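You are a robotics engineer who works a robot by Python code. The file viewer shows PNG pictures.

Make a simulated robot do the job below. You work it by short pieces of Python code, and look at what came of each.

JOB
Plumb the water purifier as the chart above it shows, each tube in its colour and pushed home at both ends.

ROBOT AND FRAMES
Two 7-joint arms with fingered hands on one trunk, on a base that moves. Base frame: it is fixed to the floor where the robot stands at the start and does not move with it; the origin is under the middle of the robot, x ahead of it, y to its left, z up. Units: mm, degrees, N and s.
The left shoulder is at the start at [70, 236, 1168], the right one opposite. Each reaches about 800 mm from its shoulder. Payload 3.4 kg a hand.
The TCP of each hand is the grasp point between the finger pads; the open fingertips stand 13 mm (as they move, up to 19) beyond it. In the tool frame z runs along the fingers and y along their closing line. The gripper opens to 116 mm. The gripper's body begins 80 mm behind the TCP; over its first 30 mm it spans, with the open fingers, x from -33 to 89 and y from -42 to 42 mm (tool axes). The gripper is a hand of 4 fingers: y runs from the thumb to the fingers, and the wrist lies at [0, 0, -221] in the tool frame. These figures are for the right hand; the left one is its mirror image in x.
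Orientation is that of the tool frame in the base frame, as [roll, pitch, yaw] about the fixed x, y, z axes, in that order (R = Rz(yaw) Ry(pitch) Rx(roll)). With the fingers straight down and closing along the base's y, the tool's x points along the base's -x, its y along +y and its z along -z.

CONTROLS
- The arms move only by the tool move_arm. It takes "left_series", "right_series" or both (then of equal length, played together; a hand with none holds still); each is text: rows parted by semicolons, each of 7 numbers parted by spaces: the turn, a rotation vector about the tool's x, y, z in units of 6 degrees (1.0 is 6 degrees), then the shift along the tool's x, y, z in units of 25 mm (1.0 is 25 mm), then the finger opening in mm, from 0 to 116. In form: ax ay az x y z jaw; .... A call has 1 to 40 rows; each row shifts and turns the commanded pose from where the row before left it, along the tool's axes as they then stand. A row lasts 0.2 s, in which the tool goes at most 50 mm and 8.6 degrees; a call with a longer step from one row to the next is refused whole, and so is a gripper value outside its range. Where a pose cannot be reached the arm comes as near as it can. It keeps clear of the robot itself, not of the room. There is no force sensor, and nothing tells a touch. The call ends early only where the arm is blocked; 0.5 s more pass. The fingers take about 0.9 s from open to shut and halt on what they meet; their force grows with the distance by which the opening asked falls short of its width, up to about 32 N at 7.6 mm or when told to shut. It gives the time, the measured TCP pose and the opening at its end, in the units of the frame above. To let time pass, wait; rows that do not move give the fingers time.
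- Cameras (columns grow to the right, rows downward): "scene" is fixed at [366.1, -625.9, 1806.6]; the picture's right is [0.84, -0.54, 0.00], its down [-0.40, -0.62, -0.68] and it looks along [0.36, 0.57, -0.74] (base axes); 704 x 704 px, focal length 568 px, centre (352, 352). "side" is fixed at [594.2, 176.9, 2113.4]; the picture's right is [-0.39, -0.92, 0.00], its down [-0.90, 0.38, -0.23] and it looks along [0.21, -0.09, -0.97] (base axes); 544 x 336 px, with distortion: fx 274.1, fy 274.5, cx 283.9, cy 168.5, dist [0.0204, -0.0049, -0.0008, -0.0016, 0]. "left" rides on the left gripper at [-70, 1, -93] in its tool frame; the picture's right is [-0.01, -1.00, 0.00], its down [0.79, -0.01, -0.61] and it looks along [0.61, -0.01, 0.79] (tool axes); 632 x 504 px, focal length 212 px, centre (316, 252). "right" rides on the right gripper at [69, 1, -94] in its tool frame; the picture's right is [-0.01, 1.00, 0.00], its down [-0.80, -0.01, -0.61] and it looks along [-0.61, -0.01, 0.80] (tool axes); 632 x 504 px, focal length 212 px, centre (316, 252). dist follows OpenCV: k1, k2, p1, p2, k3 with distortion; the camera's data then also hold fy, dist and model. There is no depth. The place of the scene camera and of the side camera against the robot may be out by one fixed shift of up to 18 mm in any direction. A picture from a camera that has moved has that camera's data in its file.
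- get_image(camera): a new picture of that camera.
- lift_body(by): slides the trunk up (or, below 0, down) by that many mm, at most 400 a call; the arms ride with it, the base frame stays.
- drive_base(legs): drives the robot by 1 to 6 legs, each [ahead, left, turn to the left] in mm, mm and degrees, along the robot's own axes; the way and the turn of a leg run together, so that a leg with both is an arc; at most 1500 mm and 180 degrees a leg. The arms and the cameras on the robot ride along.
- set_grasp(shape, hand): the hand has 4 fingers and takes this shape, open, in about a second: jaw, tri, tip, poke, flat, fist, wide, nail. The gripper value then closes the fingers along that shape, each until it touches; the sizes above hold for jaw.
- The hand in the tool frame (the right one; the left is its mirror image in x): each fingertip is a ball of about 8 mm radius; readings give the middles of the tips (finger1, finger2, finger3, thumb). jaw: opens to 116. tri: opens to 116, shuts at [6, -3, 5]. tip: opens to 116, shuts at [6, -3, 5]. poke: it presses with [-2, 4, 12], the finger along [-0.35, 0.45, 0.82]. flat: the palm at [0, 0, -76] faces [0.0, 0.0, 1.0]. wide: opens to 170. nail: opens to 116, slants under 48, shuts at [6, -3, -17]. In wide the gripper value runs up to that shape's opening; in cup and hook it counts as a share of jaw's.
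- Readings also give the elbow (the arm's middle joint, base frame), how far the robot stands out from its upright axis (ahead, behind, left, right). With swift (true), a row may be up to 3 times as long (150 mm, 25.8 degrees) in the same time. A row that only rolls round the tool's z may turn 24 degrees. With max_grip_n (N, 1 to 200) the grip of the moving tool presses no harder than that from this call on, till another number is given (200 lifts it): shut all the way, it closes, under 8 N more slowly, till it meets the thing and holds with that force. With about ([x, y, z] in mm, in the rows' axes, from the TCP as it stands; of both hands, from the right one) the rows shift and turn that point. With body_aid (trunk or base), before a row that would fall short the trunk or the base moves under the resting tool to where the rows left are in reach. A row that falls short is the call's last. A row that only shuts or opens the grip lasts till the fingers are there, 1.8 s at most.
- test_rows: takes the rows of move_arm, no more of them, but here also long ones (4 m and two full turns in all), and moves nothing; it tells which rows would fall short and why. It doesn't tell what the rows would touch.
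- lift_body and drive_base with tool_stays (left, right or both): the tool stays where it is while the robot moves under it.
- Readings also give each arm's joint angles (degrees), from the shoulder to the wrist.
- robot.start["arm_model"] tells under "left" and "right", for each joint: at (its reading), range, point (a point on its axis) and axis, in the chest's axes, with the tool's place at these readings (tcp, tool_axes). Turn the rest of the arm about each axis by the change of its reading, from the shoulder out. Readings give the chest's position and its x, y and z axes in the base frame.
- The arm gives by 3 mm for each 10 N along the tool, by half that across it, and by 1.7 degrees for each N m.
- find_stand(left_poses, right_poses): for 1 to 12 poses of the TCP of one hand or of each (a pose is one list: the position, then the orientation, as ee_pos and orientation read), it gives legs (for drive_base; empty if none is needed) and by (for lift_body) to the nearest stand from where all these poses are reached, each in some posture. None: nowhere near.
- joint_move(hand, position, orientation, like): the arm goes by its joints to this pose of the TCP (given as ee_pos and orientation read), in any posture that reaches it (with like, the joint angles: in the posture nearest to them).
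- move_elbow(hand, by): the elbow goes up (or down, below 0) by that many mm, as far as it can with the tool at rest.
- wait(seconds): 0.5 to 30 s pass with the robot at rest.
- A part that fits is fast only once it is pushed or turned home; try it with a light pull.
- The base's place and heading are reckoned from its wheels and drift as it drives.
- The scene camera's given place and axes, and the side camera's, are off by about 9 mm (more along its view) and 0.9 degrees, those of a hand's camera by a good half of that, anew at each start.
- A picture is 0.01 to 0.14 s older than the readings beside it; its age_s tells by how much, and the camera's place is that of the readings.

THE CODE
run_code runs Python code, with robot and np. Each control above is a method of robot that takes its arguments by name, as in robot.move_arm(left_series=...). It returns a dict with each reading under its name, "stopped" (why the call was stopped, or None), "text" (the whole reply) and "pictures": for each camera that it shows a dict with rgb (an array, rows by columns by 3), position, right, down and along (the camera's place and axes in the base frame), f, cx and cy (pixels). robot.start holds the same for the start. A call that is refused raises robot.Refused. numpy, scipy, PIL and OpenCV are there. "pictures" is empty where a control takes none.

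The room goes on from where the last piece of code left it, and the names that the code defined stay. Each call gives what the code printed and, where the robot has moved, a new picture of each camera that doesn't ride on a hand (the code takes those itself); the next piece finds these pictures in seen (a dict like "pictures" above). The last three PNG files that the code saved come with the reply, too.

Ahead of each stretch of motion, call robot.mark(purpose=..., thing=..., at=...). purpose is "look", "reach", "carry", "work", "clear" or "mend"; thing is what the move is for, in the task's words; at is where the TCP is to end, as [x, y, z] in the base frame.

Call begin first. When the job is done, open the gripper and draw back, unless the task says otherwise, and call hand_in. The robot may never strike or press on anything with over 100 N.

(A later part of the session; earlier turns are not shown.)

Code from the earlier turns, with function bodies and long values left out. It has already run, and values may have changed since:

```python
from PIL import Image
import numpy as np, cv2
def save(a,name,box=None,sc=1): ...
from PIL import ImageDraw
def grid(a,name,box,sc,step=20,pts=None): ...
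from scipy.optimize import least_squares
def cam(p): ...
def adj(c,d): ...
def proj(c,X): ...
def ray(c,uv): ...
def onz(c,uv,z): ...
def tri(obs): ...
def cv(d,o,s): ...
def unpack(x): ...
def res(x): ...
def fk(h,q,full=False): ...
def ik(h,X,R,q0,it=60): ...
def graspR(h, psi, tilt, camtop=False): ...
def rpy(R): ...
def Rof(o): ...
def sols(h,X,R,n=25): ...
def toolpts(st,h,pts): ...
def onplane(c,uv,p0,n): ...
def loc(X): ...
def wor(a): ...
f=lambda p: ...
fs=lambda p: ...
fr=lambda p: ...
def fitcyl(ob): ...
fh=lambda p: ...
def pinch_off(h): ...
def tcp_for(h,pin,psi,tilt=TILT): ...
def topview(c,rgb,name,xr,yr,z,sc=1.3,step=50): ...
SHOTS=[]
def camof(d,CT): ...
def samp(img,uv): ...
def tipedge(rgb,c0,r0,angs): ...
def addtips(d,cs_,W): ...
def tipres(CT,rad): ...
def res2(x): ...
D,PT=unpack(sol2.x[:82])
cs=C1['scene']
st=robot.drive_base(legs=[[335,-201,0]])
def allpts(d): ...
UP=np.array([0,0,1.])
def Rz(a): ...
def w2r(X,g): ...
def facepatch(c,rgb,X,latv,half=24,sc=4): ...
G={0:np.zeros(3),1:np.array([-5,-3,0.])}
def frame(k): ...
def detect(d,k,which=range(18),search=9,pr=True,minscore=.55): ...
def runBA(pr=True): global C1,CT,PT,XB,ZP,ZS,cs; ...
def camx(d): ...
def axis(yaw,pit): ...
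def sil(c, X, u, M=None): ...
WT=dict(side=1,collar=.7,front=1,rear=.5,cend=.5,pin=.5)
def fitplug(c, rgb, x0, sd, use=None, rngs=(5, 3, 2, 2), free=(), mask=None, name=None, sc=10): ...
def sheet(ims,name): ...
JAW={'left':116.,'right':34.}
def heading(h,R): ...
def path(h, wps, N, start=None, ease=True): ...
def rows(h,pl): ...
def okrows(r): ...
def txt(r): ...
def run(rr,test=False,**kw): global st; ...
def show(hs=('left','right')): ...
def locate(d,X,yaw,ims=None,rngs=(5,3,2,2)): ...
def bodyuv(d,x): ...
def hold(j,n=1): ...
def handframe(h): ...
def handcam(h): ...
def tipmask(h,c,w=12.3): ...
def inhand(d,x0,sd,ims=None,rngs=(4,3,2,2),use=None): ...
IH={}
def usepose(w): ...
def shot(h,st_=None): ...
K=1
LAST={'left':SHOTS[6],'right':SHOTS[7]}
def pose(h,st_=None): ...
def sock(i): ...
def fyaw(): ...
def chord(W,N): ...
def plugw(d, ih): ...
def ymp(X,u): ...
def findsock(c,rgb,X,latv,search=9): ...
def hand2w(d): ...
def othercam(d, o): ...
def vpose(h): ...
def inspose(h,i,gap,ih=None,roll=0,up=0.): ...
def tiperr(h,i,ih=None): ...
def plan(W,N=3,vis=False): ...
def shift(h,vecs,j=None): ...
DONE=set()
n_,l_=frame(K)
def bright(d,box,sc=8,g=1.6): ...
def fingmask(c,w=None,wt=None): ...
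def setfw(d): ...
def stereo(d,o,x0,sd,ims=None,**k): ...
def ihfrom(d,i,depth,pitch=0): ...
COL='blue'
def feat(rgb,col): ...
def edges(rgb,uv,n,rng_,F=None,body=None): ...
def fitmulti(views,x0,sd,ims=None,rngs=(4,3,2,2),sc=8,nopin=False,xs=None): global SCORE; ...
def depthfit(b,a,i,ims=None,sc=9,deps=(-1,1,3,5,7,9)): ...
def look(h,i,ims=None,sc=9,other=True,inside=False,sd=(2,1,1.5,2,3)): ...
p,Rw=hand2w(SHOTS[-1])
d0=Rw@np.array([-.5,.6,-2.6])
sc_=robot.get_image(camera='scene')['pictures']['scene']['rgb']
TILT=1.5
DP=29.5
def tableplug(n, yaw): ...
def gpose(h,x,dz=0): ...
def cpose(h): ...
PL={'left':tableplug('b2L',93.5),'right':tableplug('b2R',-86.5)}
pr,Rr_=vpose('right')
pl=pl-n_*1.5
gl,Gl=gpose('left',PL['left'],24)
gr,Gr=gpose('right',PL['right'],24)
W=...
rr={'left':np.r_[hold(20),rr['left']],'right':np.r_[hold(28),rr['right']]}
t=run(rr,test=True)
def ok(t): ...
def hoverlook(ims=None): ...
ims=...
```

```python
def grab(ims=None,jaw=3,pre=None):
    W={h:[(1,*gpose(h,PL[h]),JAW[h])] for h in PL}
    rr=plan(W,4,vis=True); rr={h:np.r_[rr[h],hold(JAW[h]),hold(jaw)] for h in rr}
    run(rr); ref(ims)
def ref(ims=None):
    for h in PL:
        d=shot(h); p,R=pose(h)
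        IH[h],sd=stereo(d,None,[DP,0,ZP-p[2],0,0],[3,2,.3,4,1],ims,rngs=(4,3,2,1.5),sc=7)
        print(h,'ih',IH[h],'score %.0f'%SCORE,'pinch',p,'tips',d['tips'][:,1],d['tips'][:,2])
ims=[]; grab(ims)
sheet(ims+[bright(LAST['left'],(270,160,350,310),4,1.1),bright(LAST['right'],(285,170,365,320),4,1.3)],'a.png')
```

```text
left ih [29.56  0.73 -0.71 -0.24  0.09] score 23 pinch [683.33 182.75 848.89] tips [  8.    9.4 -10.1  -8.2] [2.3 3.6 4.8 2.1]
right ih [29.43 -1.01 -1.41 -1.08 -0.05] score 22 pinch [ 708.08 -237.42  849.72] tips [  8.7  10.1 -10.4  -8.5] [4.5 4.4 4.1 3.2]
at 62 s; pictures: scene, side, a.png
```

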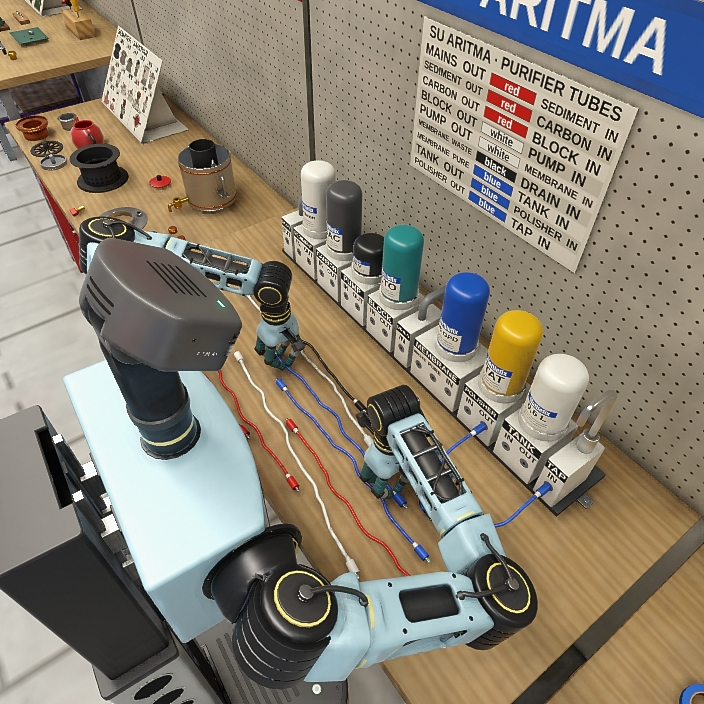

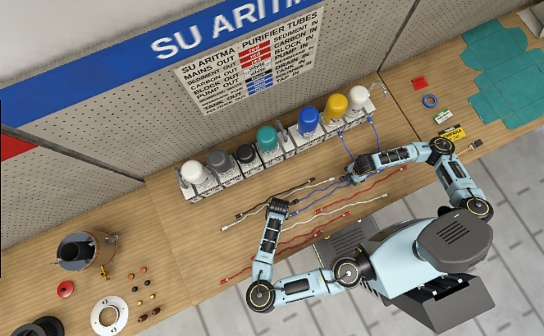

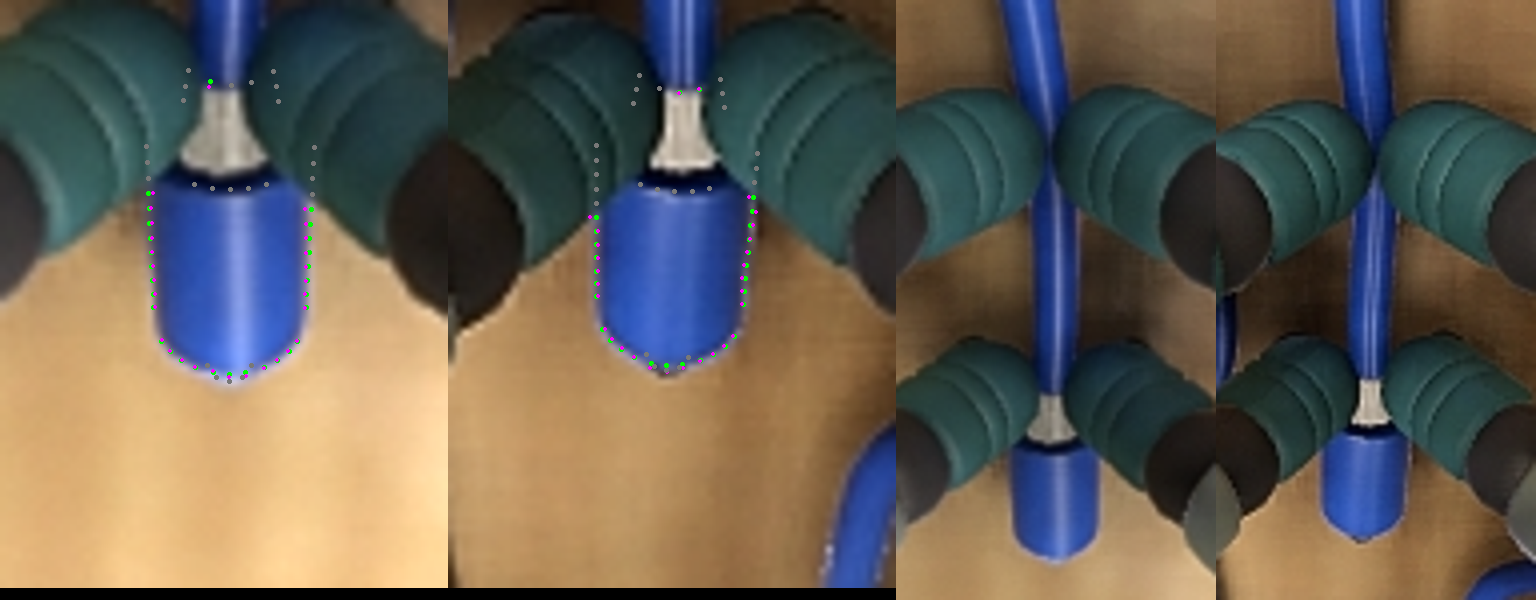

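```python
def fitmulti(views,x0,sd,ims=None,rngs=(4,3,2,2),sc=8,nopin=False,xs=None,pivot=0.):
    x0=np.array(x0,float);x=x0.copy() if xs is None else np.array(xs,float);sd=np.array(sd,float); Fs=[feat(v[1],COL) for v in views]
    pv=lambda x: np.r_[x[:3]-pivot*axis(x[3],x[4]),x[3:]]
    for rg in rngs:
        dat=[]
        for (c,rgb,mask,sg),F in zip(views,Fs):
            uv,n,tag=sil(c,x[:3],axis(x[3],x[4])); E,g=edges(rgb,uv,n,rg,F,(tag=='side')|(tag=='front'))
            w=np.array([WT[t] for t in tag])*np.clip(g/30,0,1)*mask(uv)
            hull=cv2.convexHull(uv[(tag=='front')|(tag=='side')].astype(np.float32))
            for i in np.where(tag=='pin')[0]:
                if nopin or cv2.pointPolygonTest(hull,tuple(map(float,uv[i])),True)>-2: w[i]=0
            dat.append((c,E,w,sg))
        def f(x):
            o=[(pv(x)-pv(x0))/sd]
            for c,E,w,sg in dat:
                uv,n,_=sil(c,x[:3],axis(x[3],x[4])); r=((uv-E)*n).sum(1)/sg; o.append(w*np.sign(r)*np.sqrt(2*np.log1p(r*r/2)))
            return np.concatenate(o)
        s_=least_squares(f,x); x=s_.x
    global SCORE; SCORE=0
    for c,E,w,sg in dat:
        uv,n,_=sil(c,x[:3],axis(x[3],x[4])); SCORE+=(w*np.exp(-.5*(((uv-E)*n).sum(1)/.5)**2)).sum()
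    if ims is not None:
        for (c,E,w,sg),v in zip(dat,views):
            uv=sil(c,x[:3],axis(x[3],x[4]))[0]; m=uv.mean(0).astype(int); box=(m[0]-32,m[1]-34,m[0]+32,m[1]+50)
            im=Image.fromarray(np.clip(v[1]*GAIN,0,255).astype(np.uint8)).crop(box).resize((64*sc,84*sc),Image.BICUBIC); dr=ImageDraw.Draw(im)
            for p,e,ww in zip(uv,E,w):
                A=(p-box[:2])*sc;B=(e-box[:2])*sc
                dr.ellipse([A[0]-2,A[1]-2,A[0]+2,A[1]+2],fill=(0,255,0) if ww>0 else (120,120,120))
                if ww>0: dr.ellipse([B[0]-1.5,B[1]-1.5,B[0]+1.5,B[1]+1.5],fill=(255,0,255))
            ims.append(im)
    return x,np.sqrt(np.diag(np.linalg.inv(s_.jac.T@s_.jac)))
GAIN=1.2
REF={h:IH[h].copy() for h in IH}
def heldfit(d,ims=None,sc=8,o=None):
    h=d['h']; r=REF[h]; neck=r[:3]-DP*axis(r[3],r[4]); best=[]
    for pit in (-12,-6,0,6,12,18):
      for yw in (-5,0,5):
        x,_=stereo(d,o,r,[.4,.8,.7,5,12],None,rngs=(3,2),pivot=DP,xs=np.r_[neck+DP*axis(yw,pit),yw,pit]); best.append((SCORE,x))
    best.sort(key=lambda t:-t[0])
    return stereo(d,o,r,[.4,.8,.7,5,12],ims,rngs=(2,1.5),pivot=DP,xs=best[0][1],sc=sc)
def shots(hs=('left','right')):
    for h in hs:
        d=shot(h); detect(d,K,search=3,pr=False,which=[k for k in range(18) if k not in DONE])
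    runBA(False)
def aim(TG,ims=None,hs=None):
    for h,i in TG.items():
        d=LAST[h]; IH[h],sd=heldfit(d,ims); print(h,'ih',IH[h],'sd',sd,'score %.0f'%SCORE,'tip',tiperr(h,i),'socks',list(d['obs']),'tips',d['tips'][:,1])
TG={'left':13,'right':16}; RL={'left':-6,'right':6}
pl,Rl_=pose('left');pr,Rr_=pose('right')
el,El=inspose('left',13,22,roll=-6); er,Er=inspose('right',16,22,roll=6)
W={'left':[(.16,pl+[0,-12,55],graspR('left',88,TILT),3),(.62,np.array([770,-50,1000]),graspR('left',38,TILT),3),(1,el,El,3)],
   'right':[(.16,pr+[0,2,55],graspR('right',-80,TILT),3),(.62,np.array([790,-305,1000]),graspR('right',-28,TILT),3),(1,er,Er,3)]}
rr=plan(W,12); N=len(rr['left']); print(N,chord(W,N)); t=run(rr,test=True)
if ok(t):
    robot.mark(purpose='carry',thing='blue tube',at=list(er))
    run(rr); shots(); ims=[]; aim(TG,ims); sheet(ims,'a.png'); show(); sheet([Image.fromarray(LAST[h]['rgb']) for h in ('left','right')],'b.png')
```

```text
22 [345. 344. 342. 340. 336. 331. 323. 311. 296. 279. 261. 244. 228. 215. 203. 193. 183. 174. 167. 160. 154. 149. 146.]
test: every row is in reach
left fingertips at the last pose, as now bent (base frame): [[816.0, -205.0, 903.0], [854.0, -203.0, 903.0], [853.0, -184.0, 901.0], [815.0, -189.0, 901.0]]
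right fingertips at the last pose, as now bent (base frame): [[828.0, -334.0, 904.0], [865.0, -329.0, 904.0], [867.0, -347.0, 903.0], [829.0, -349.0, 901.0]]
left ih [29.73  0.99 -3.22  0.26 -4.47] sd [0.37 0.14 0.38 0.88 1.62] score 21 tip [-21.77  -0.13  -4.05   0.2   -4.22] socks ['s9', 's10', 's13'] tips [  9.5   8.9 -10.1  -8.6]
right ih [29.37 -1.25 -3.98 -1.01 -3.96] sd [0.36 0.14 0.34 0.87 1.28] score 24 tip [-19.92   1.7   -2.83   0.63  -3.95] socks ['s16'] tips [  8.7  10.2 -11.   -8.5]
left pinch [ 854.95 -193.92  899.32] head/tilt [4.31 1.63] roll 5.67 w 4.6 q [ 89  16 -96  82  90 -78 -20]
right pinch [ 866.83 -337.39  902.59] head/tilt [4.9 1.6] roll 5.93 w 3.9 q [ 77  40 -80  93  83 -86 -43]
at 68 s; pictures: scene, side, a.png, b.png
```

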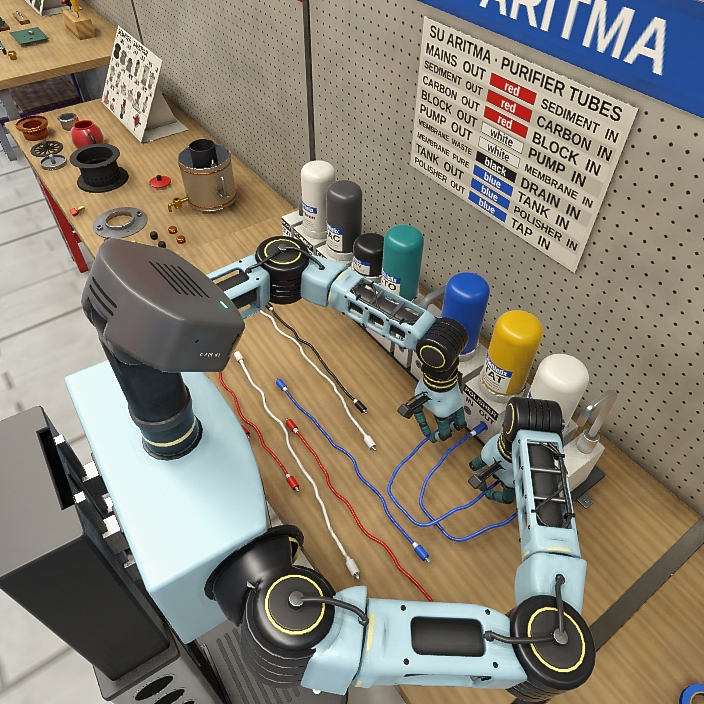

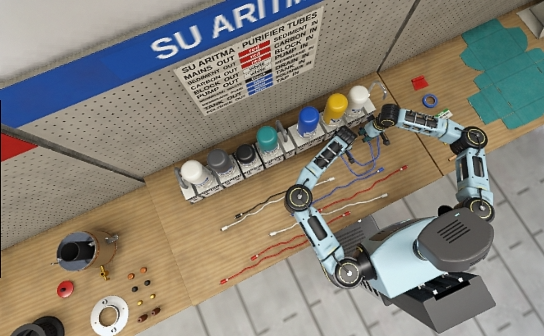

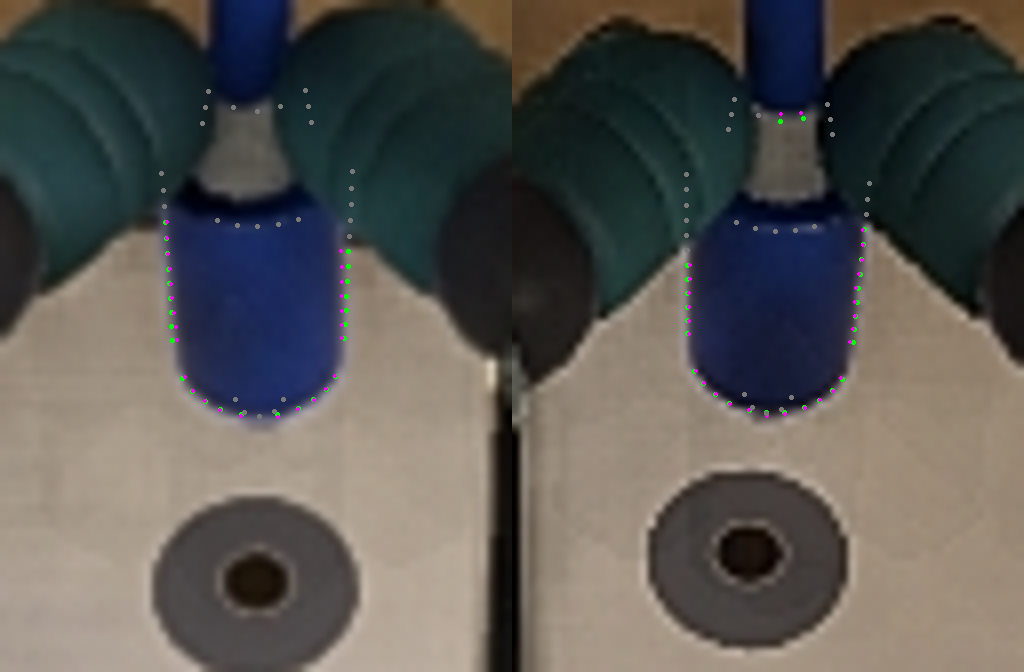

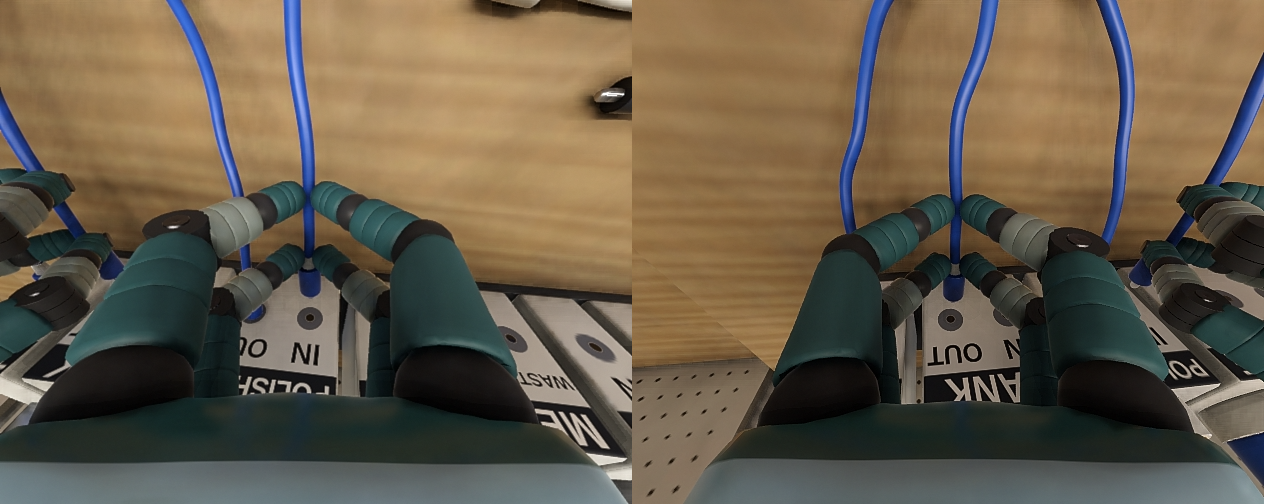

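```python
ims=[]
for h,o in (('left','right'),('right','left')):
    c2=othercam(LAST[h],LAST[o]); x=IH[h]; uv=sil(c2,x[:3],axis(x[3],x[4]))[0]; m=uv.mean(0).astype(int)
    grid(np.clip(LAST[o]['rgb']*1.5,0,255).astype(np.uint8),'t.png',(m[0]-35,m[1]-35,m[0]+35,m[1]+35),10,10,pts=uv); ims.append(Image.open('t.png').copy())
    x,sd=stereo(LAST[h],LAST[o],REF[h],[.4,.8,.7,5,12],None,rngs=(2,2,1.5),pivot=DP,xs=IH[h]); print(h,x,sd,tiperr(h,TG[h],x),LAST[h]['e'])
sheet(ims,'a.png')
```

```text
left [30.05  1.02 -3.3   0.77 -3.9 ] [0.18 0.15 0.22 0.91 1.34] [-21.44  -0.01  -4.05   0.76  -3.69] [-0.46  0.44 -0.75 -0.12 -0.01 -0.02]
right [28.78 -1.28 -3.55 -1.   -3.54] [0.18 0.13 0.17 0.84 0.93] [-20.51   1.6   -2.34   0.6   -3.53] [-0.24 -0.09  0.03  0.02 -0.04  0.01]
at 68 s; pictures: t.png, a.png
```

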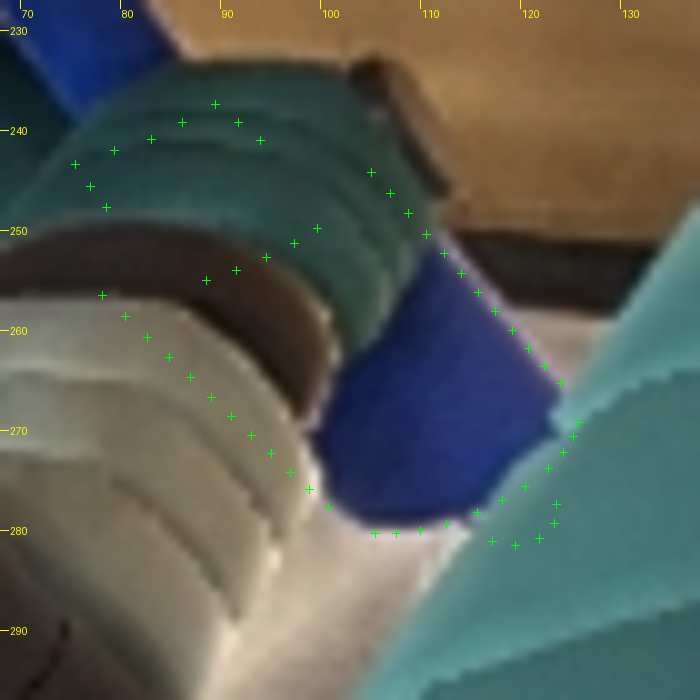

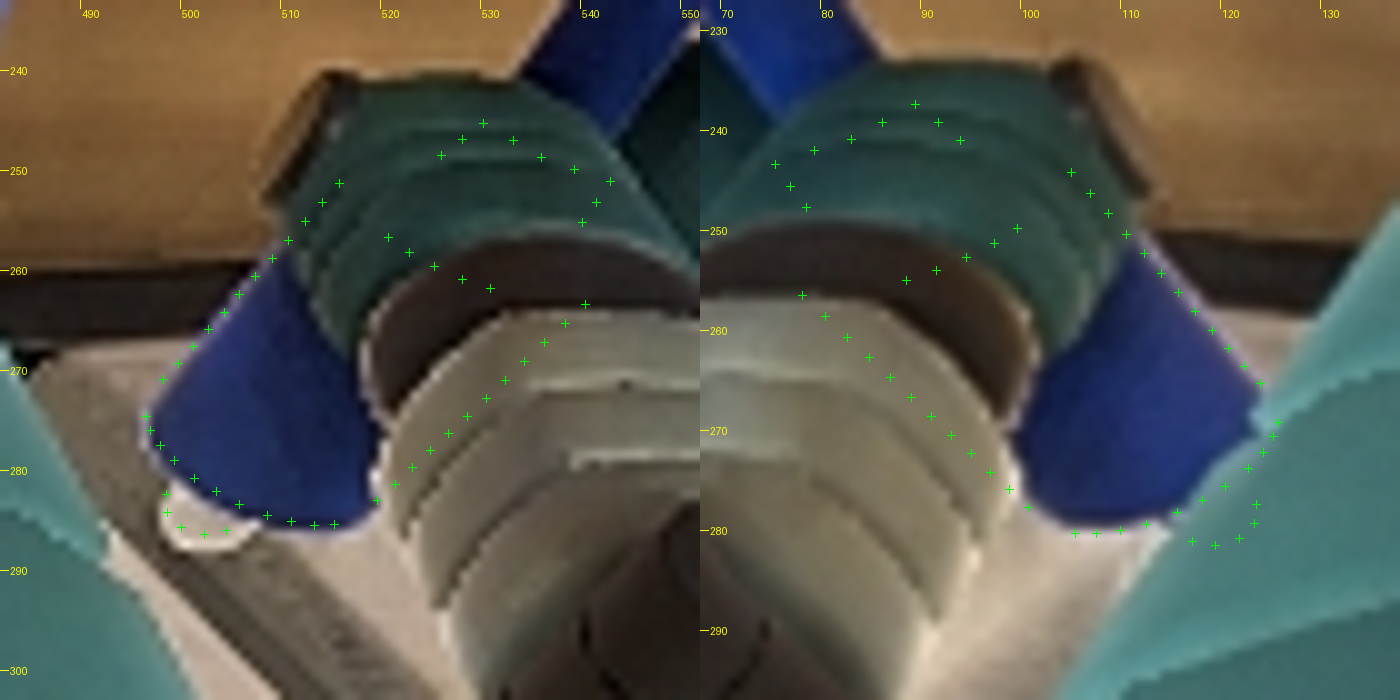

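```python
def aim(TG,ims=None,st2=True):
    for h,i in TG.items():
        d=LAST[h]; o=LAST['left' if h=='right' else 'right']
        x1,sd=heldfit(d,ims); sc1=SCORE; x=x1
        if st2 and o['t']==d['t']:
            x2,_=stereo(d,o,REF[h],[.4,.8,.7,5,12],None,rngs=(2,2,1.5),pivot=DP,xs=x1)
            if SCORE>sc1+8 and np.abs(x2-x1)[:3].max()<1.5: x=(x1+2*x2)/3
        IH[h]=x; print(h,'ih',x1,x,'score %.0f/%.0f'%(sc1,SCORE),'tip',tiperr(h,i),'socks',list(d['obs']),'tips',d['tips'][:,1])
CMD={}
def start(TG,RL,depth=4.):
    W={}
    for h,i in TG.items():
        p1,R1=inspose(h,i,4,roll=RL[h]); p2,R2=inspose(h,i,-depth,roll=RL[h]); W[h]=[(.6,p1,R1,JAW[h]),(1,p2,R2,JAW[h])]; CMD[h]=(p2,R2)
    rr=plan(W,7,vis=True); run({h:np.r_[rr[h],hold(JAW[h])] for h in rr})
    DONE.update(TG.values())
def inside(TG,ims=None,deps=(-1,1,3,5,7,9)):
    shots(list(TG)); out={}
    for h,i in TG.items():
        d=LAST[h]; best=[]
        for dp in deps:
            x0=ihfrom(d,i,dp); x,_=stereo(d,None,x0,[3,.8,.5,3,3],None,rngs=(2,2,1.5),nopin=True); best.append((SCORE,x,x0))
        best.sort(key=lambda t:-t[0]); x,_=stereo(d,None,best[0][2],[3,.8,.5,3,3],ims,rngs=(1.5,),nopin=True,xs=best[0][1],sc=8)
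        IH[h]=x; e=tiperr(h,i); out[h]=e
        print(h,'ih',x,'score %.0f'%SCORE,'tip',e,'pinch to face %.1f'%((sock(i)-hand2w(d)[0])@frame(K)[0]),'tips',d['tips'][:,1],'pitch',st['chest axes'][0][2])
    return out
aim(TG)
robot.mark(purpose='work',thing='blue tube into POLISHER IN and TANK OUT',at=list(sock(16)-n_*48))
start(TG,RL); ims=[]; e=inside(TG,ims); sheet(ims,'a.png'); show(); print(CMD['left'][0],CMD['right'][0])
```

```text
left ih [29.73  0.99 -3.22  0.26 -4.47] [29.94  1.01 -3.27  0.6  -4.09] score 21/30 tip [-21.55  -0.05  -4.05   0.58  -3.87] socks ['s9', 's10', 's13'] tips [  9.5   8.9 -10.1  -8.6]
right ih [29.37 -1.25 -3.98 -1.01 -3.96] [28.97 -1.27 -3.69 -1.   -3.68] score 24/34 tip [-20.31   1.63  -2.5    0.61  -3.67] socks ['s16'] tips [  8.7  10.2 -11.   -8.5]
left ih [29.47  1.19 -3.91  1.81 -3.66] score 18 tip [ 1.12  0.3  -0.41  1.2  -0.11] pinch to face 37.5 tips [  9.5   8.9 -10.1  -7.4] pitch -0.0017
right ih [29.03 -1.24 -5.38 -0.94 -4.42] score 19 tip [ 2.19  1.06 -0.98  0.41 -0.77] pinch to face 36.1 tips [ 8.7 10.2 -9.7 -9.3] pitch -0.0017
left pinch [ 877.9  -192.06  902.33] head/tilt [3.75 5.21] roll 5.99 w 3.9 q [ 90  15 -98  79  89 -75 -23]
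right pinch [ 888.91 -336.82  903.32] head/tilt [4.53 5.21] roll 5.94 w 2.9 q [ 77  38 -80  90  80 -84 -44]
[ 880.34 -192.17  901.81] [ 890.92 -337.35  902.51]
at 70 s; pictures: scene, side, a.png
```

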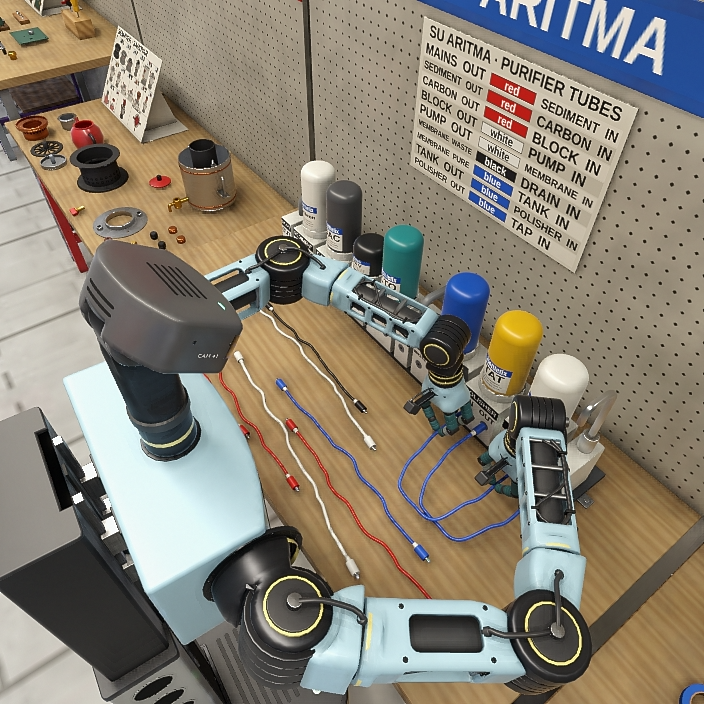

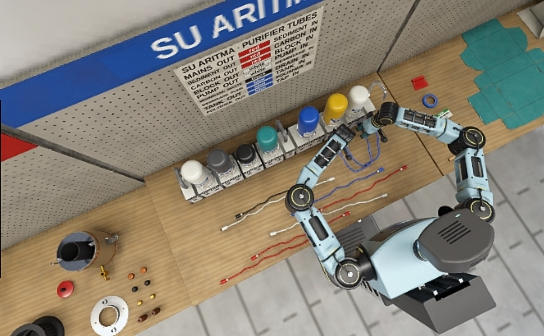

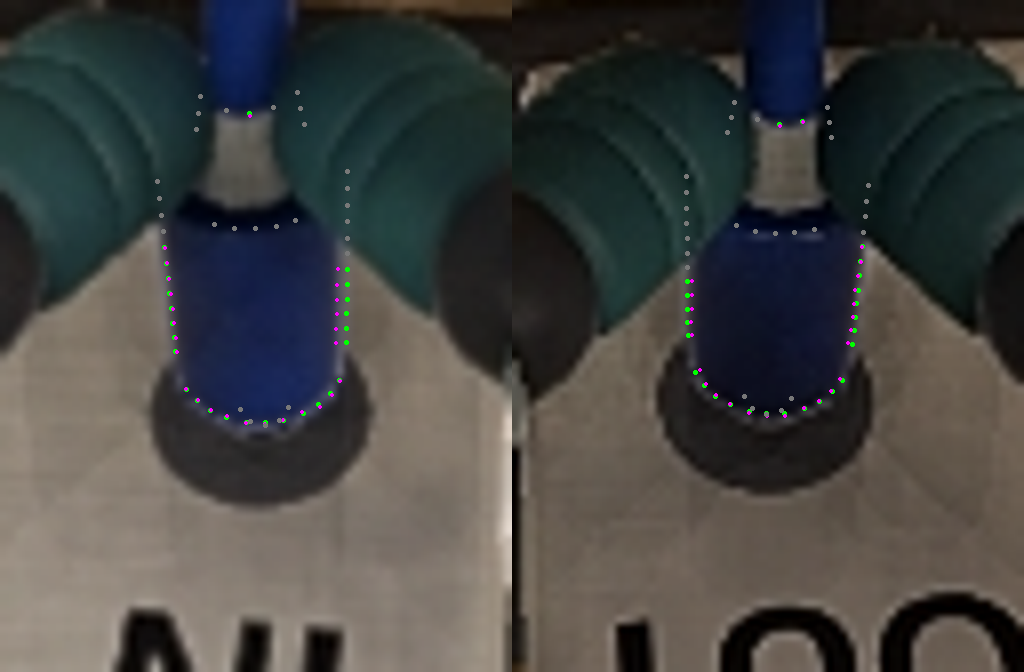

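```python
ims=[]
for h,o in (('left','right'),('right','left')):
    x,sd=stereo(LAST[h],LAST[o],REF[h],[1,.8,1,5,12],None,rngs=(2,2,1.5),pivot=DP,xs=IH[h],nopin=True); print(h,x,sd,tiperr(h,TG[h],x),SCORE,LAST[h]['e'],list(LAST[h]['obs']))
    c2=othercam(LAST[h],LAST[o]); uv=sil(c2,x[:3],axis(x[3],x[4]))[0]; m=uv.mean(0).astype(int)
    ring=np.array([sock(TG[h])+10*(np.cos(t)*l_+np.sin(t)*UP) for t in np.arange(0,6.28,.4)])
    grid(np.clip(LAST[o]['rgb']*1.5,0,255).astype(np.uint8),'t.png',(m[0]-35,m[1]-25,m[0]+35,m[1]+45),10,10,pts=np.r_[uv,proj(camx(LAST[o]),ring)]); ims.append(Image.open('t.png').copy())
sheet(ims,'a.png')
ims=[]
for h in TG:
    ring=np.array([sock(TG[h])+10*(np.cos(t)*l_+np.sin(t)*UP) for t in np.arange(0,6.28,.4)]); uv=proj(camx(LAST[h]),ring); m=uv.mean(0).astype(int)
    grid(np.clip(LAST[h]['rgb']*2,0,255).astype(np.uint8),'t.png',(m[0]-22,m[1]-22,m[0]+22,m[1]+22),15,10,pts=uv); ims.append(Image.open('t.png').copy())
sheet(ims,'b.png')
```

```text
left [29.28  1.24 -3.19  1.62 -3.62] [0.19 0.17 0.23 0.92 1.18] [ 0.89  0.39  0.3   1.01 -0.05] 25.603097360670503 [-0.19 -0.02  0.04  0.    0.    0.03] ['s9', 's10']
Traceback (most recent call last):
  File "code54", line 4, in <module>
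    x,sd=stereo(LAST[h],LAST[o],REF[h],[1,.8,1,5,12],None,rngs=(2,2,1.5),pivot=DP,xs=IH[h],nopin=True); print(h,x,sd,tiperr(h,TG[h],x),SCORE,LAST[h]['e'],list(LAST[h]['obs']))
                                                                                                                                             ~~~~~~~^^^^^
KeyError: 'e'
at 70 s; pictures: t.png
```

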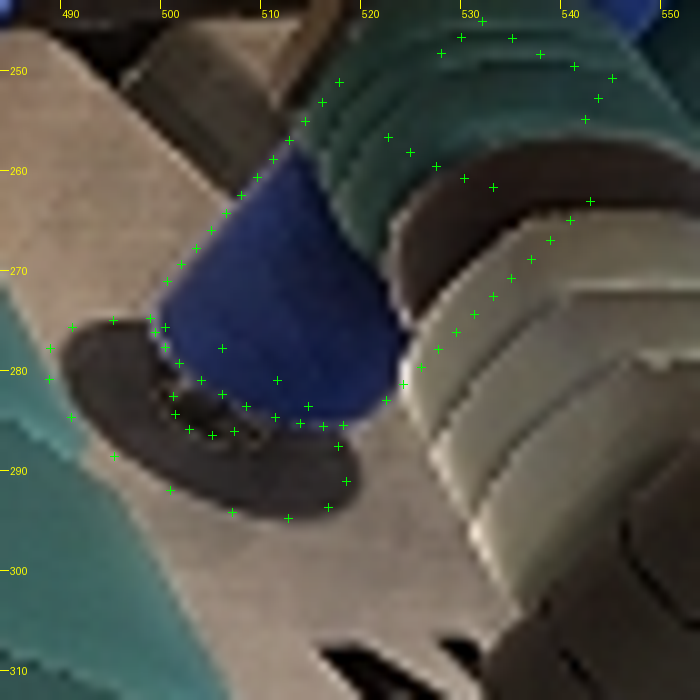

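```python
def ringarc(c,rgb,X,latv):
    sc=4;half=20
    im,ok=facepatch(c,rgb,X,latv,half,sc); c0=np.array([half*sc,half*sc],float)
    for it in range(3):
        pts=[];an=[]
        for a in np.radians(np.arange(0,360,6)):
            d=np.array([np.cos(a),np.sin(a)]); tt=np.arange(8.2,12.6,.1) if it else np.arange(7.5,13.3,.1); p=c0+tt[:,None]*d*sc
            if not ok[p[:,1].astype(int),p[:,0].astype(int)].all(): continue
            v=samp(im,p+.5); vi,vo=v[:6].mean(0),v[-8:].mean(0)
            if vo.mean()<1.35*vi.mean() or np.ptp(vi)>.3*vi.mean()+2 or np.ptp(vo)>.36*vo.mean() or vi.mean()<.25*vo.mean() or vo[1]>vo[0]*1.02 or vo[2]>vo[0]*1.05 or v[:6].mean(1).std()>.12*vo.mean(): continue
            if (v[:,2]-v[:,0]).max()>.2*vo.mean() or v.mean(1).max()>1.18*vo.mean(): continue
            fr_=np.clip((v.mean(1)-vi.mean())/(vo.mean()-vi.mean()),0,1)
            pts.append(c0+d*sc*(tt[-1]+.05-fr_.sum()*.1)); an.append(d)
        if len(pts)<18: return None
        pts=np.array(pts)
        f_=least_squares(lambda x:np.linalg.norm(pts-x,axis=1)-10.03*sc,c0,loss='soft_l1',f_scale=.6); c0=f_.x
    an=np.array(an)
    if np.linalg.eigvalsh(an.T@an)[0]<4: return None
    a,b=c0/sc-half; Xn=X-a*latv-b*UP
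    return dict(uv=proj(c,Xn),X=Xn,n=len(pts),rms=np.median(np.abs(f_.fun))/sc)
def detect2(d):
    c=camx(d); n_,l_=frame(d['k'])
    for i in range(18):
        if f's{i}' in d['obs']: continue
        X=w2r(PT[f's{i}'],G[d['k']]); v=X-c['p']
        if v@c['R'][:,2]<10 or np.linalg.norm(v)>300: continue
        u=proj(c,X)
        if not(10<u[0]<622 and 10<u[1]<494): continue
        o=ringarc(c,d['rgb'],X,l_)
        if o and o['rms']<.2 and np.linalg.norm(o['X']-X)<3: d['obs'][f's{i}']=o['uv']
def shots(hs=('left','right')):
    for h in hs:
        d=shot(h); detect(d,K,search=3,pr=False,which=[k for k in range(18) if k not in DONE]); detect2(d)
    runBA(False)
def cross(TG,name='a.png'):
    ims=[]; n_,l_=frame(K)
    for h in TG:
        o='left' if h=='right' else 'right'
        x,sd=stereo(LAST[h],LAST[o],REF[h],[1,.8,1,5,12],None,rngs=(2,2,1.5),pivot=DP,xs=IH[h],nopin=True); print(h,x,sd,tiperr(h,TG[h],x),'%.0f'%SCORE,list(LAST[h]['obs']))
        ring=np.array([sock(TG[h])+10*(np.cos(t)*l_+np.sin(t)*UP) for t in np.arange(0,6.28,.4)])
        for d,c2 in ((LAST[o],othercam(LAST[h],LAST[o])),(LAST[h],handcam(h))):
            uv=sil(c2,x[:3],axis(x[3],x[4]))[0]; m=proj(camx(d),sock(TG[h])).astype(int)
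            grid(np.clip(d['rgb']*1.7,0,255).astype(np.uint8),'/tmp/t.png',(m[0]-24,m[1]-36,m[0]+24,m[1]+20),8,0,pts=np.r_[uv,proj(camx(d),ring)]); ims.append(Image.open('/tmp/t.png').copy())
    sheet(ims,name)
for h in TG: detect2(LAST[h])
runBA(); cross(TG)
```

```text
rms 0.51 max 3.6 ZP,ZS [848.36 900.63] [0.56 0.41] CT [-60.11  -3.02 -91.93] [ 66.33  -3.75 -93.51] [-0.08  0.25 -0.4   0.34 -0.04 -0.45]
G {1: array([-1.28,  5.77,  0.32])} sp [56.75 44.8 ]
e [array([-0.18, -0.1 ,  0.03,  0.02, -0.03,  0.01]), array([-0.16,  0.04,  0.04, -0.01,  0.  ,  0.  ]), array([-0.36,  0.05,  0.12, -0.  , -0.08, -0.02])]
left [29.62  1.27 -3.83  1.97 -3.98] [0.19 0.15 0.2  0.87 1.13] [ 1.4   0.41 -0.35  1.34 -0.43] 29 ['s9', 's10', 's13']
right [27.69 -1.37 -4.28 -1.07 -5.65] [0.2  0.17 0.19 1.05 1.01] [ 1.    0.14 -0.32  0.37 -2.01] 26 ['s13', 's16']
at 70 s; pictures: t.png, a.png
```

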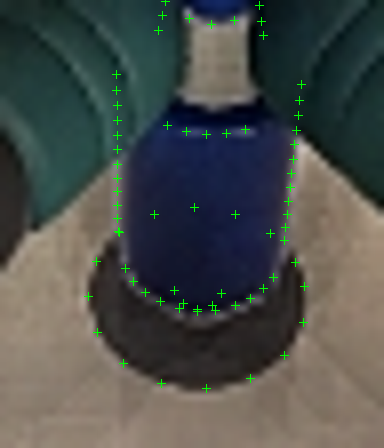

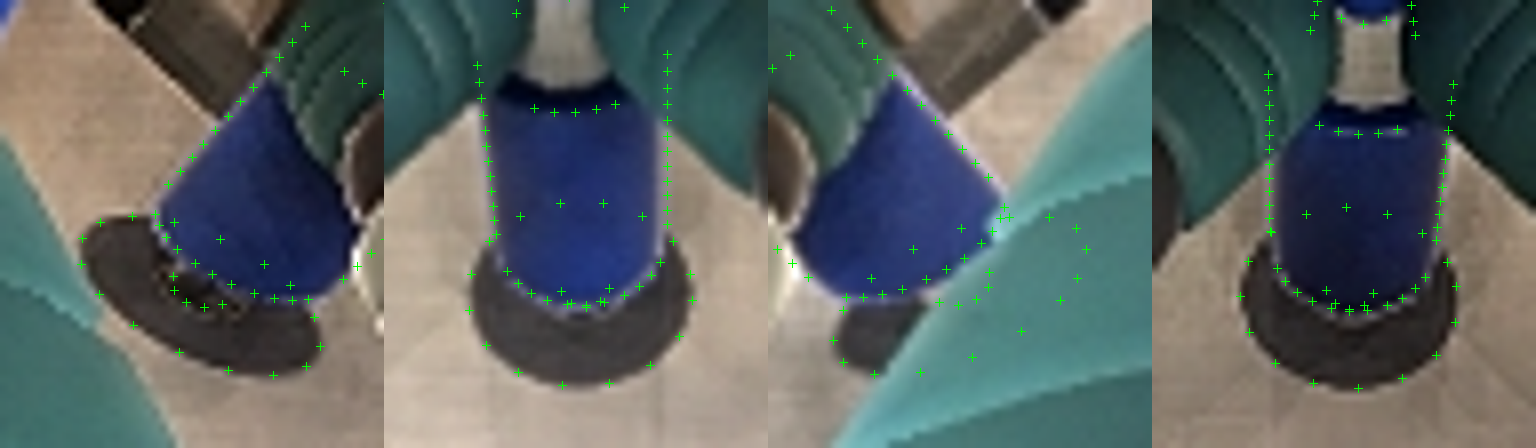

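```python
def push(TG,mm,n=4,jaw=0):
    n_,l_=frame(K)
    pre=[hold(jaw)] if any(JAW[h]!=jaw for h in TG) else []
    run({h:np.concatenate(pre+[shift(h,[n_*mm/n]*n+[n_*0],jaw)]) for h in TG})
push(TG,12.5); ims=[]; e=inside(TG,ims); sheet(ims,'a.png'); show()
```

```text
left ih [29.43  2.21 -4.72  2.11 -3.89] score 18 tip [ 9.09  0.53 -0.46  1.36 -0.51] pinch to face 29.6 tips [ 7.7  7.9 -9.2 -7.4] pitch 0.0017
right ih [27.68 -1.09 -5.17  1.14 -4.21] score 12 tip [ 8.56  0.65 -0.39  2.38 -0.45] pinch to face 28.4 tips [ 7.5  9.3 -9.7 -8.3] pitch 0.0017
left pinch [ 885.64 -192.67  903.39] head/tilt [3.59 5.06] roll 5.92 w 4.0 q [ 90  14 -97  75  89 -75 -25]
right pinch [ 896.2  -336.57  903.98] head/tilt [4.52 5.1 ] roll 5.80 w 2.7 q [ 77  36 -80  86  80 -84 -46]
at 72 s; pictures: scene, side, a.png
```

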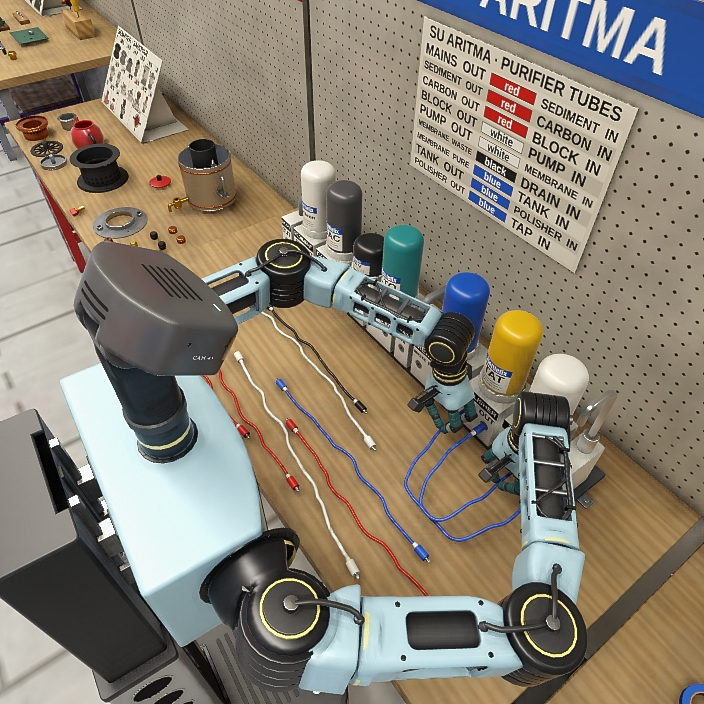

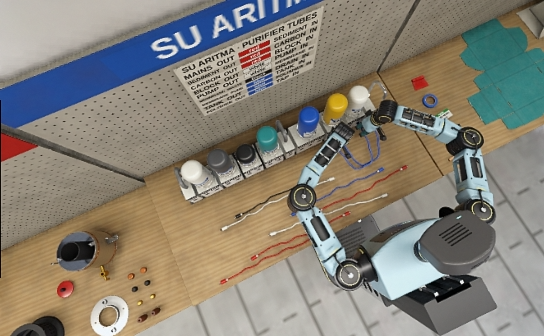

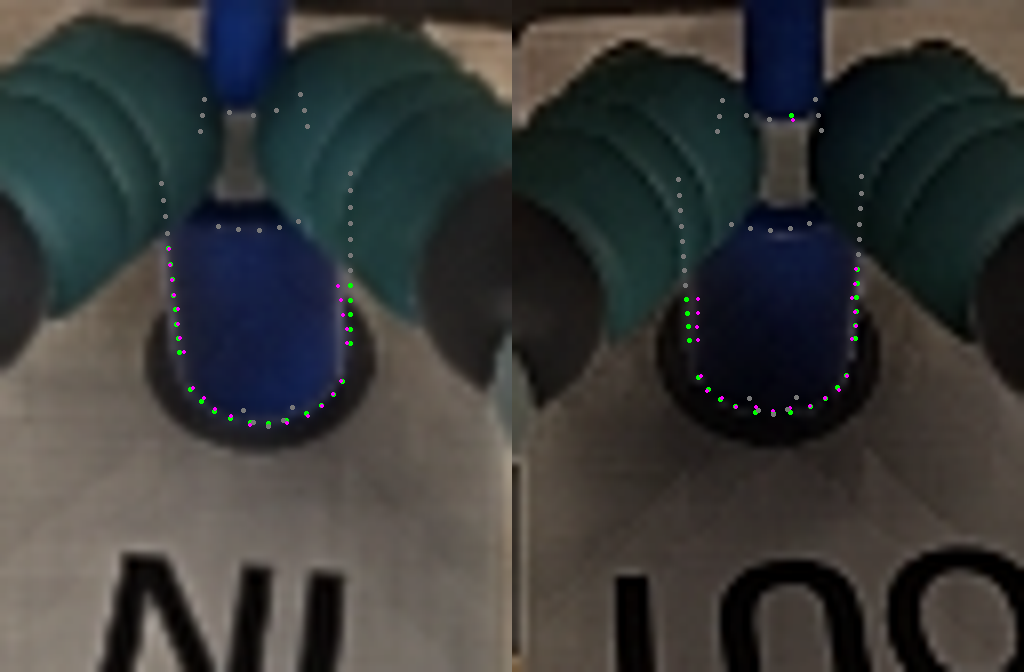

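```python
push(TG,-9.5,3); ims=[]; e=inside(TG,ims,deps=(5,7,9)); sheet(ims,'a.png')
def scenetop(name='b.png'):
    sc_=robot.get_image(camera='scene')['pictures']['scene']['rgb']
    topview(cs,sc_,name,(470,960),(-520,540),845,1.4); return sc_
sc_=scenetop()
```

```text
left ih [31.36  1.19 -4.08  0.42 -2.35] score 19 tip [ 9.5   0.29 -0.3   0.02  1.46] pinch to face 31.1 tips [ 7.9  8.1 -9.7 -7.4] pitch -0.0047
right ih [29.24 -1.75 -4.5  -1.22 -3.82] score 17 tip [ 8.61 -0.22 -0.26 -0.03 -0.05] pinch to face 29.9 tips [ 8.2  9.3 -9.7 -9.2] pitch -0.0047
at 74 s; pictures: scene, side, a.png, b.png
```

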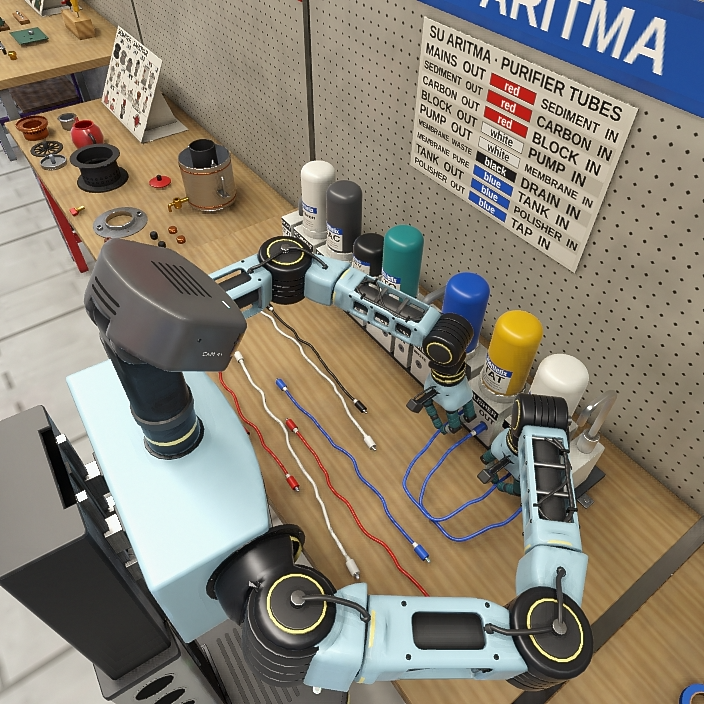

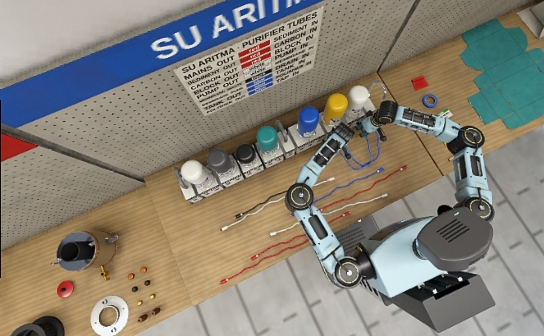

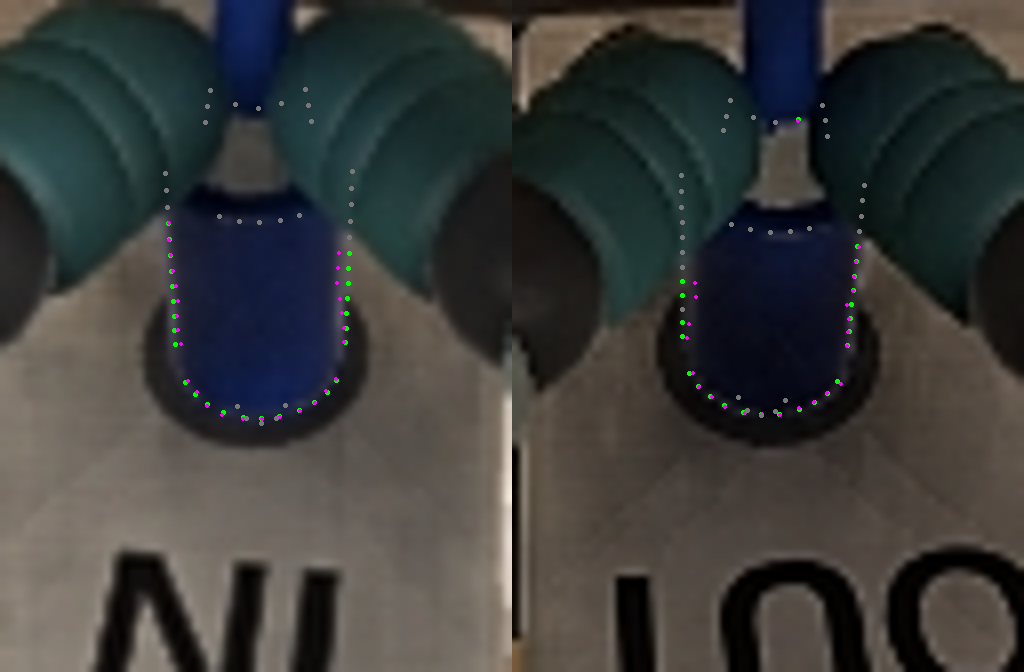

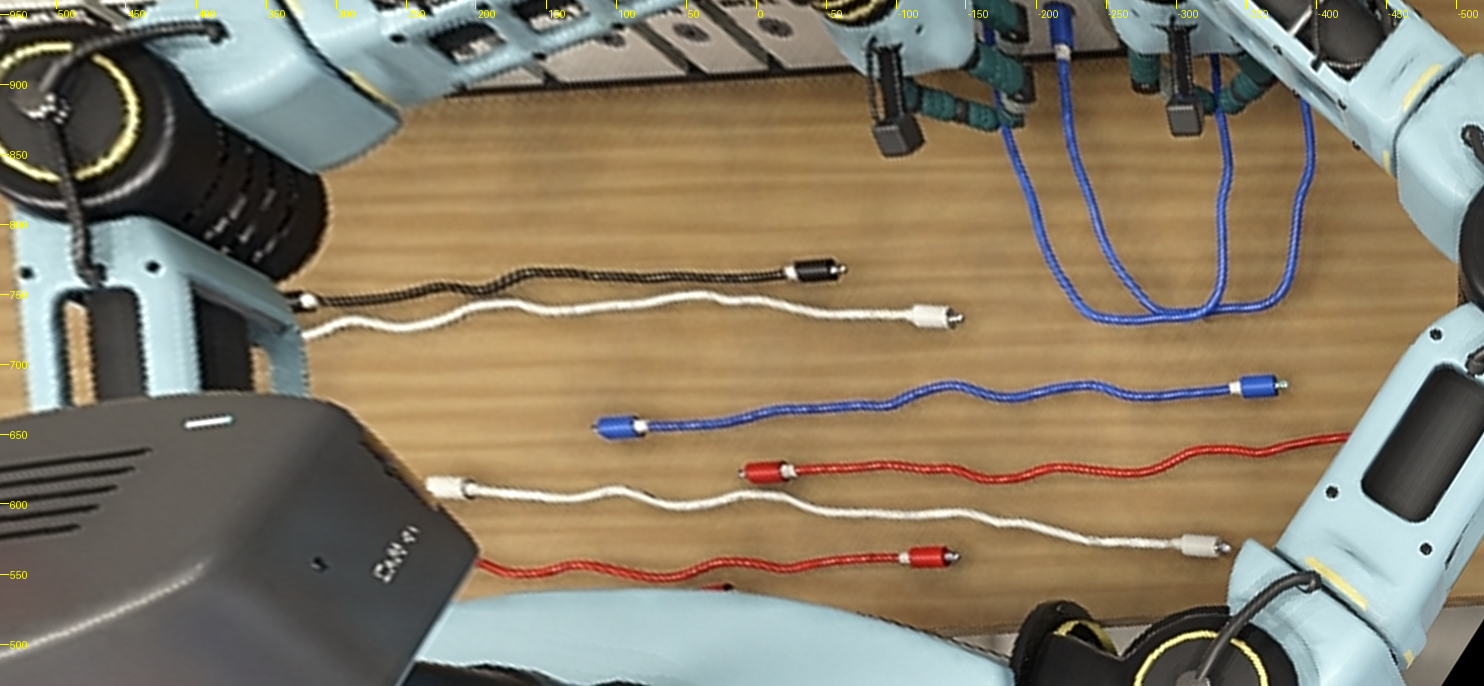

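```python
def prune():
    # keep the adjustment small: older shots stay only where they add something
    ds=[d for d in SHOTS[6:] if d.get('obs') and not d.get('skip')]
    for d in ds[:-2]:
        if len(d['obs'])<3 or d.get('loaded'): d['skip']=True
def release_to(PLn,dz=24,off=np.zeros(3),opn=18,hs=('left','right'),test=True,zmid=945):
    n_,l_=frame(K); W={}
    for h in ('left','right'):
        p,R=cpose(h); g,Gm=gpose(h,PLn[h],dz); g=g-off; y0=heading(h,R)[0]; y1=PLn[h][3]
        if h in hs:
            JAW[h]=opn; p1=p+R@np.array([0,0,-32])-n_*10
        else: p1=p+[-4,0,4]
        m=p1+(g-p1)*.55; m[2]=zmid
        W[h]=[(.16,p1,R,opn),(.6,m,graspR(h,y0+(y1-y0)*.55,TILT),opn),(1,g,Gm,opn)]
    rr=plan(W,10,vis=all(LAST[h]['t']==st['t'] for h in W)); rr={h:np.r_[hold(JAW[h]),rr[h]] for h in rr}
    return rr
prune()
PL={'left':tableplug('b1L',93.5),'right':tableplug('b1R',-86.5)}; PL['left'][1]-=2
rr=release_to(PL); print(len(rr['left'])); t=run(rr,test=True)
def hoverlook(ims=None,rngs=(7,4,2,1.5)):
    shots()
    for h in ('left','right'):
        d=LAST[h]; c=camx(d); x0=PL[h].copy(); x0[2]=ZP; best=[]
        for da in (-5,0,5):
          for dl in (-4,0,4):
            xs=x0.copy(); xs[:3]+=da*axis(x0[3],0)+dl*axis(x0[3]+90,0)
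            x,sd=fitmulti([(c,d['rgb'],lambda uv:np.ones(len(uv)),.45)],x0,[6,6,.05,8,.1],None,rngs=(4,3,2),xs=xs); best.append((SCORE,x))
        best.sort(key=lambda t:-t[0])
        x,sd=fitmulti([(c,d['rgb'],lambda uv:np.ones(len(uv)),.45)],x0,[6,6,.05,8,.1],ims,rngs=(2,1.5),xs=best[0][1],sc=7)
        print(h,x,x-PL[h],'score %.0f'%SCORE,list(d['obs'])); PL[h]=x
def both(name='b.png'): sheet([Image.fromarray(LAST[h]['rgb']) for h in ('left','right')],name)
if ok(t):
    robot.mark(purpose='reach',thing='blue tube',at=list(gpose('right',PL['right'])[0]))
    run(rr); ims=[]; hoverlook(ims); sheet(ims,'a.png'); show(); both()
```

```text
26
test: every row is in reach
left fingertips at the last pose, as now bent (base frame): [[662.0, 46.0, 874.0], [661.0, 84.0, 874.0], [642.0, 83.0, 874.0], [646.0, 45.0, 873.0]]
right fingertips at the last pose, as now bent (base frame): [[687.0, -299.0, 872.0], [690.0, -337.0, 873.0], [671.0, -338.0, 874.0], [670.0, -300.0, 873.0]]
left [651.91 110.68 848.31  93.93   0.  ] [ 0.47 -2.02 -0.16  0.1   0.  ] score 32 ['s5']
right [ 684.05 -366.92  848.31  -86.18   -0.  ] [-0.87 -0.01 -0.15 -0.01 -0.  ] score 35 []
left pinch [651.99  83.2  872.61] head/tilt [93.72  1.43] roll -0.06 w 17.8 q [  90   79 -106  139   77  -81   64]
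right pinch [ 681.12 -337.19  872.89] head/tilt [-86.17   1.55] roll -0.08 w 19.8 q [ 68  46 -83 128  72 -94  78]
at 81 s; pictures: scene, side, a.png, b.png
```

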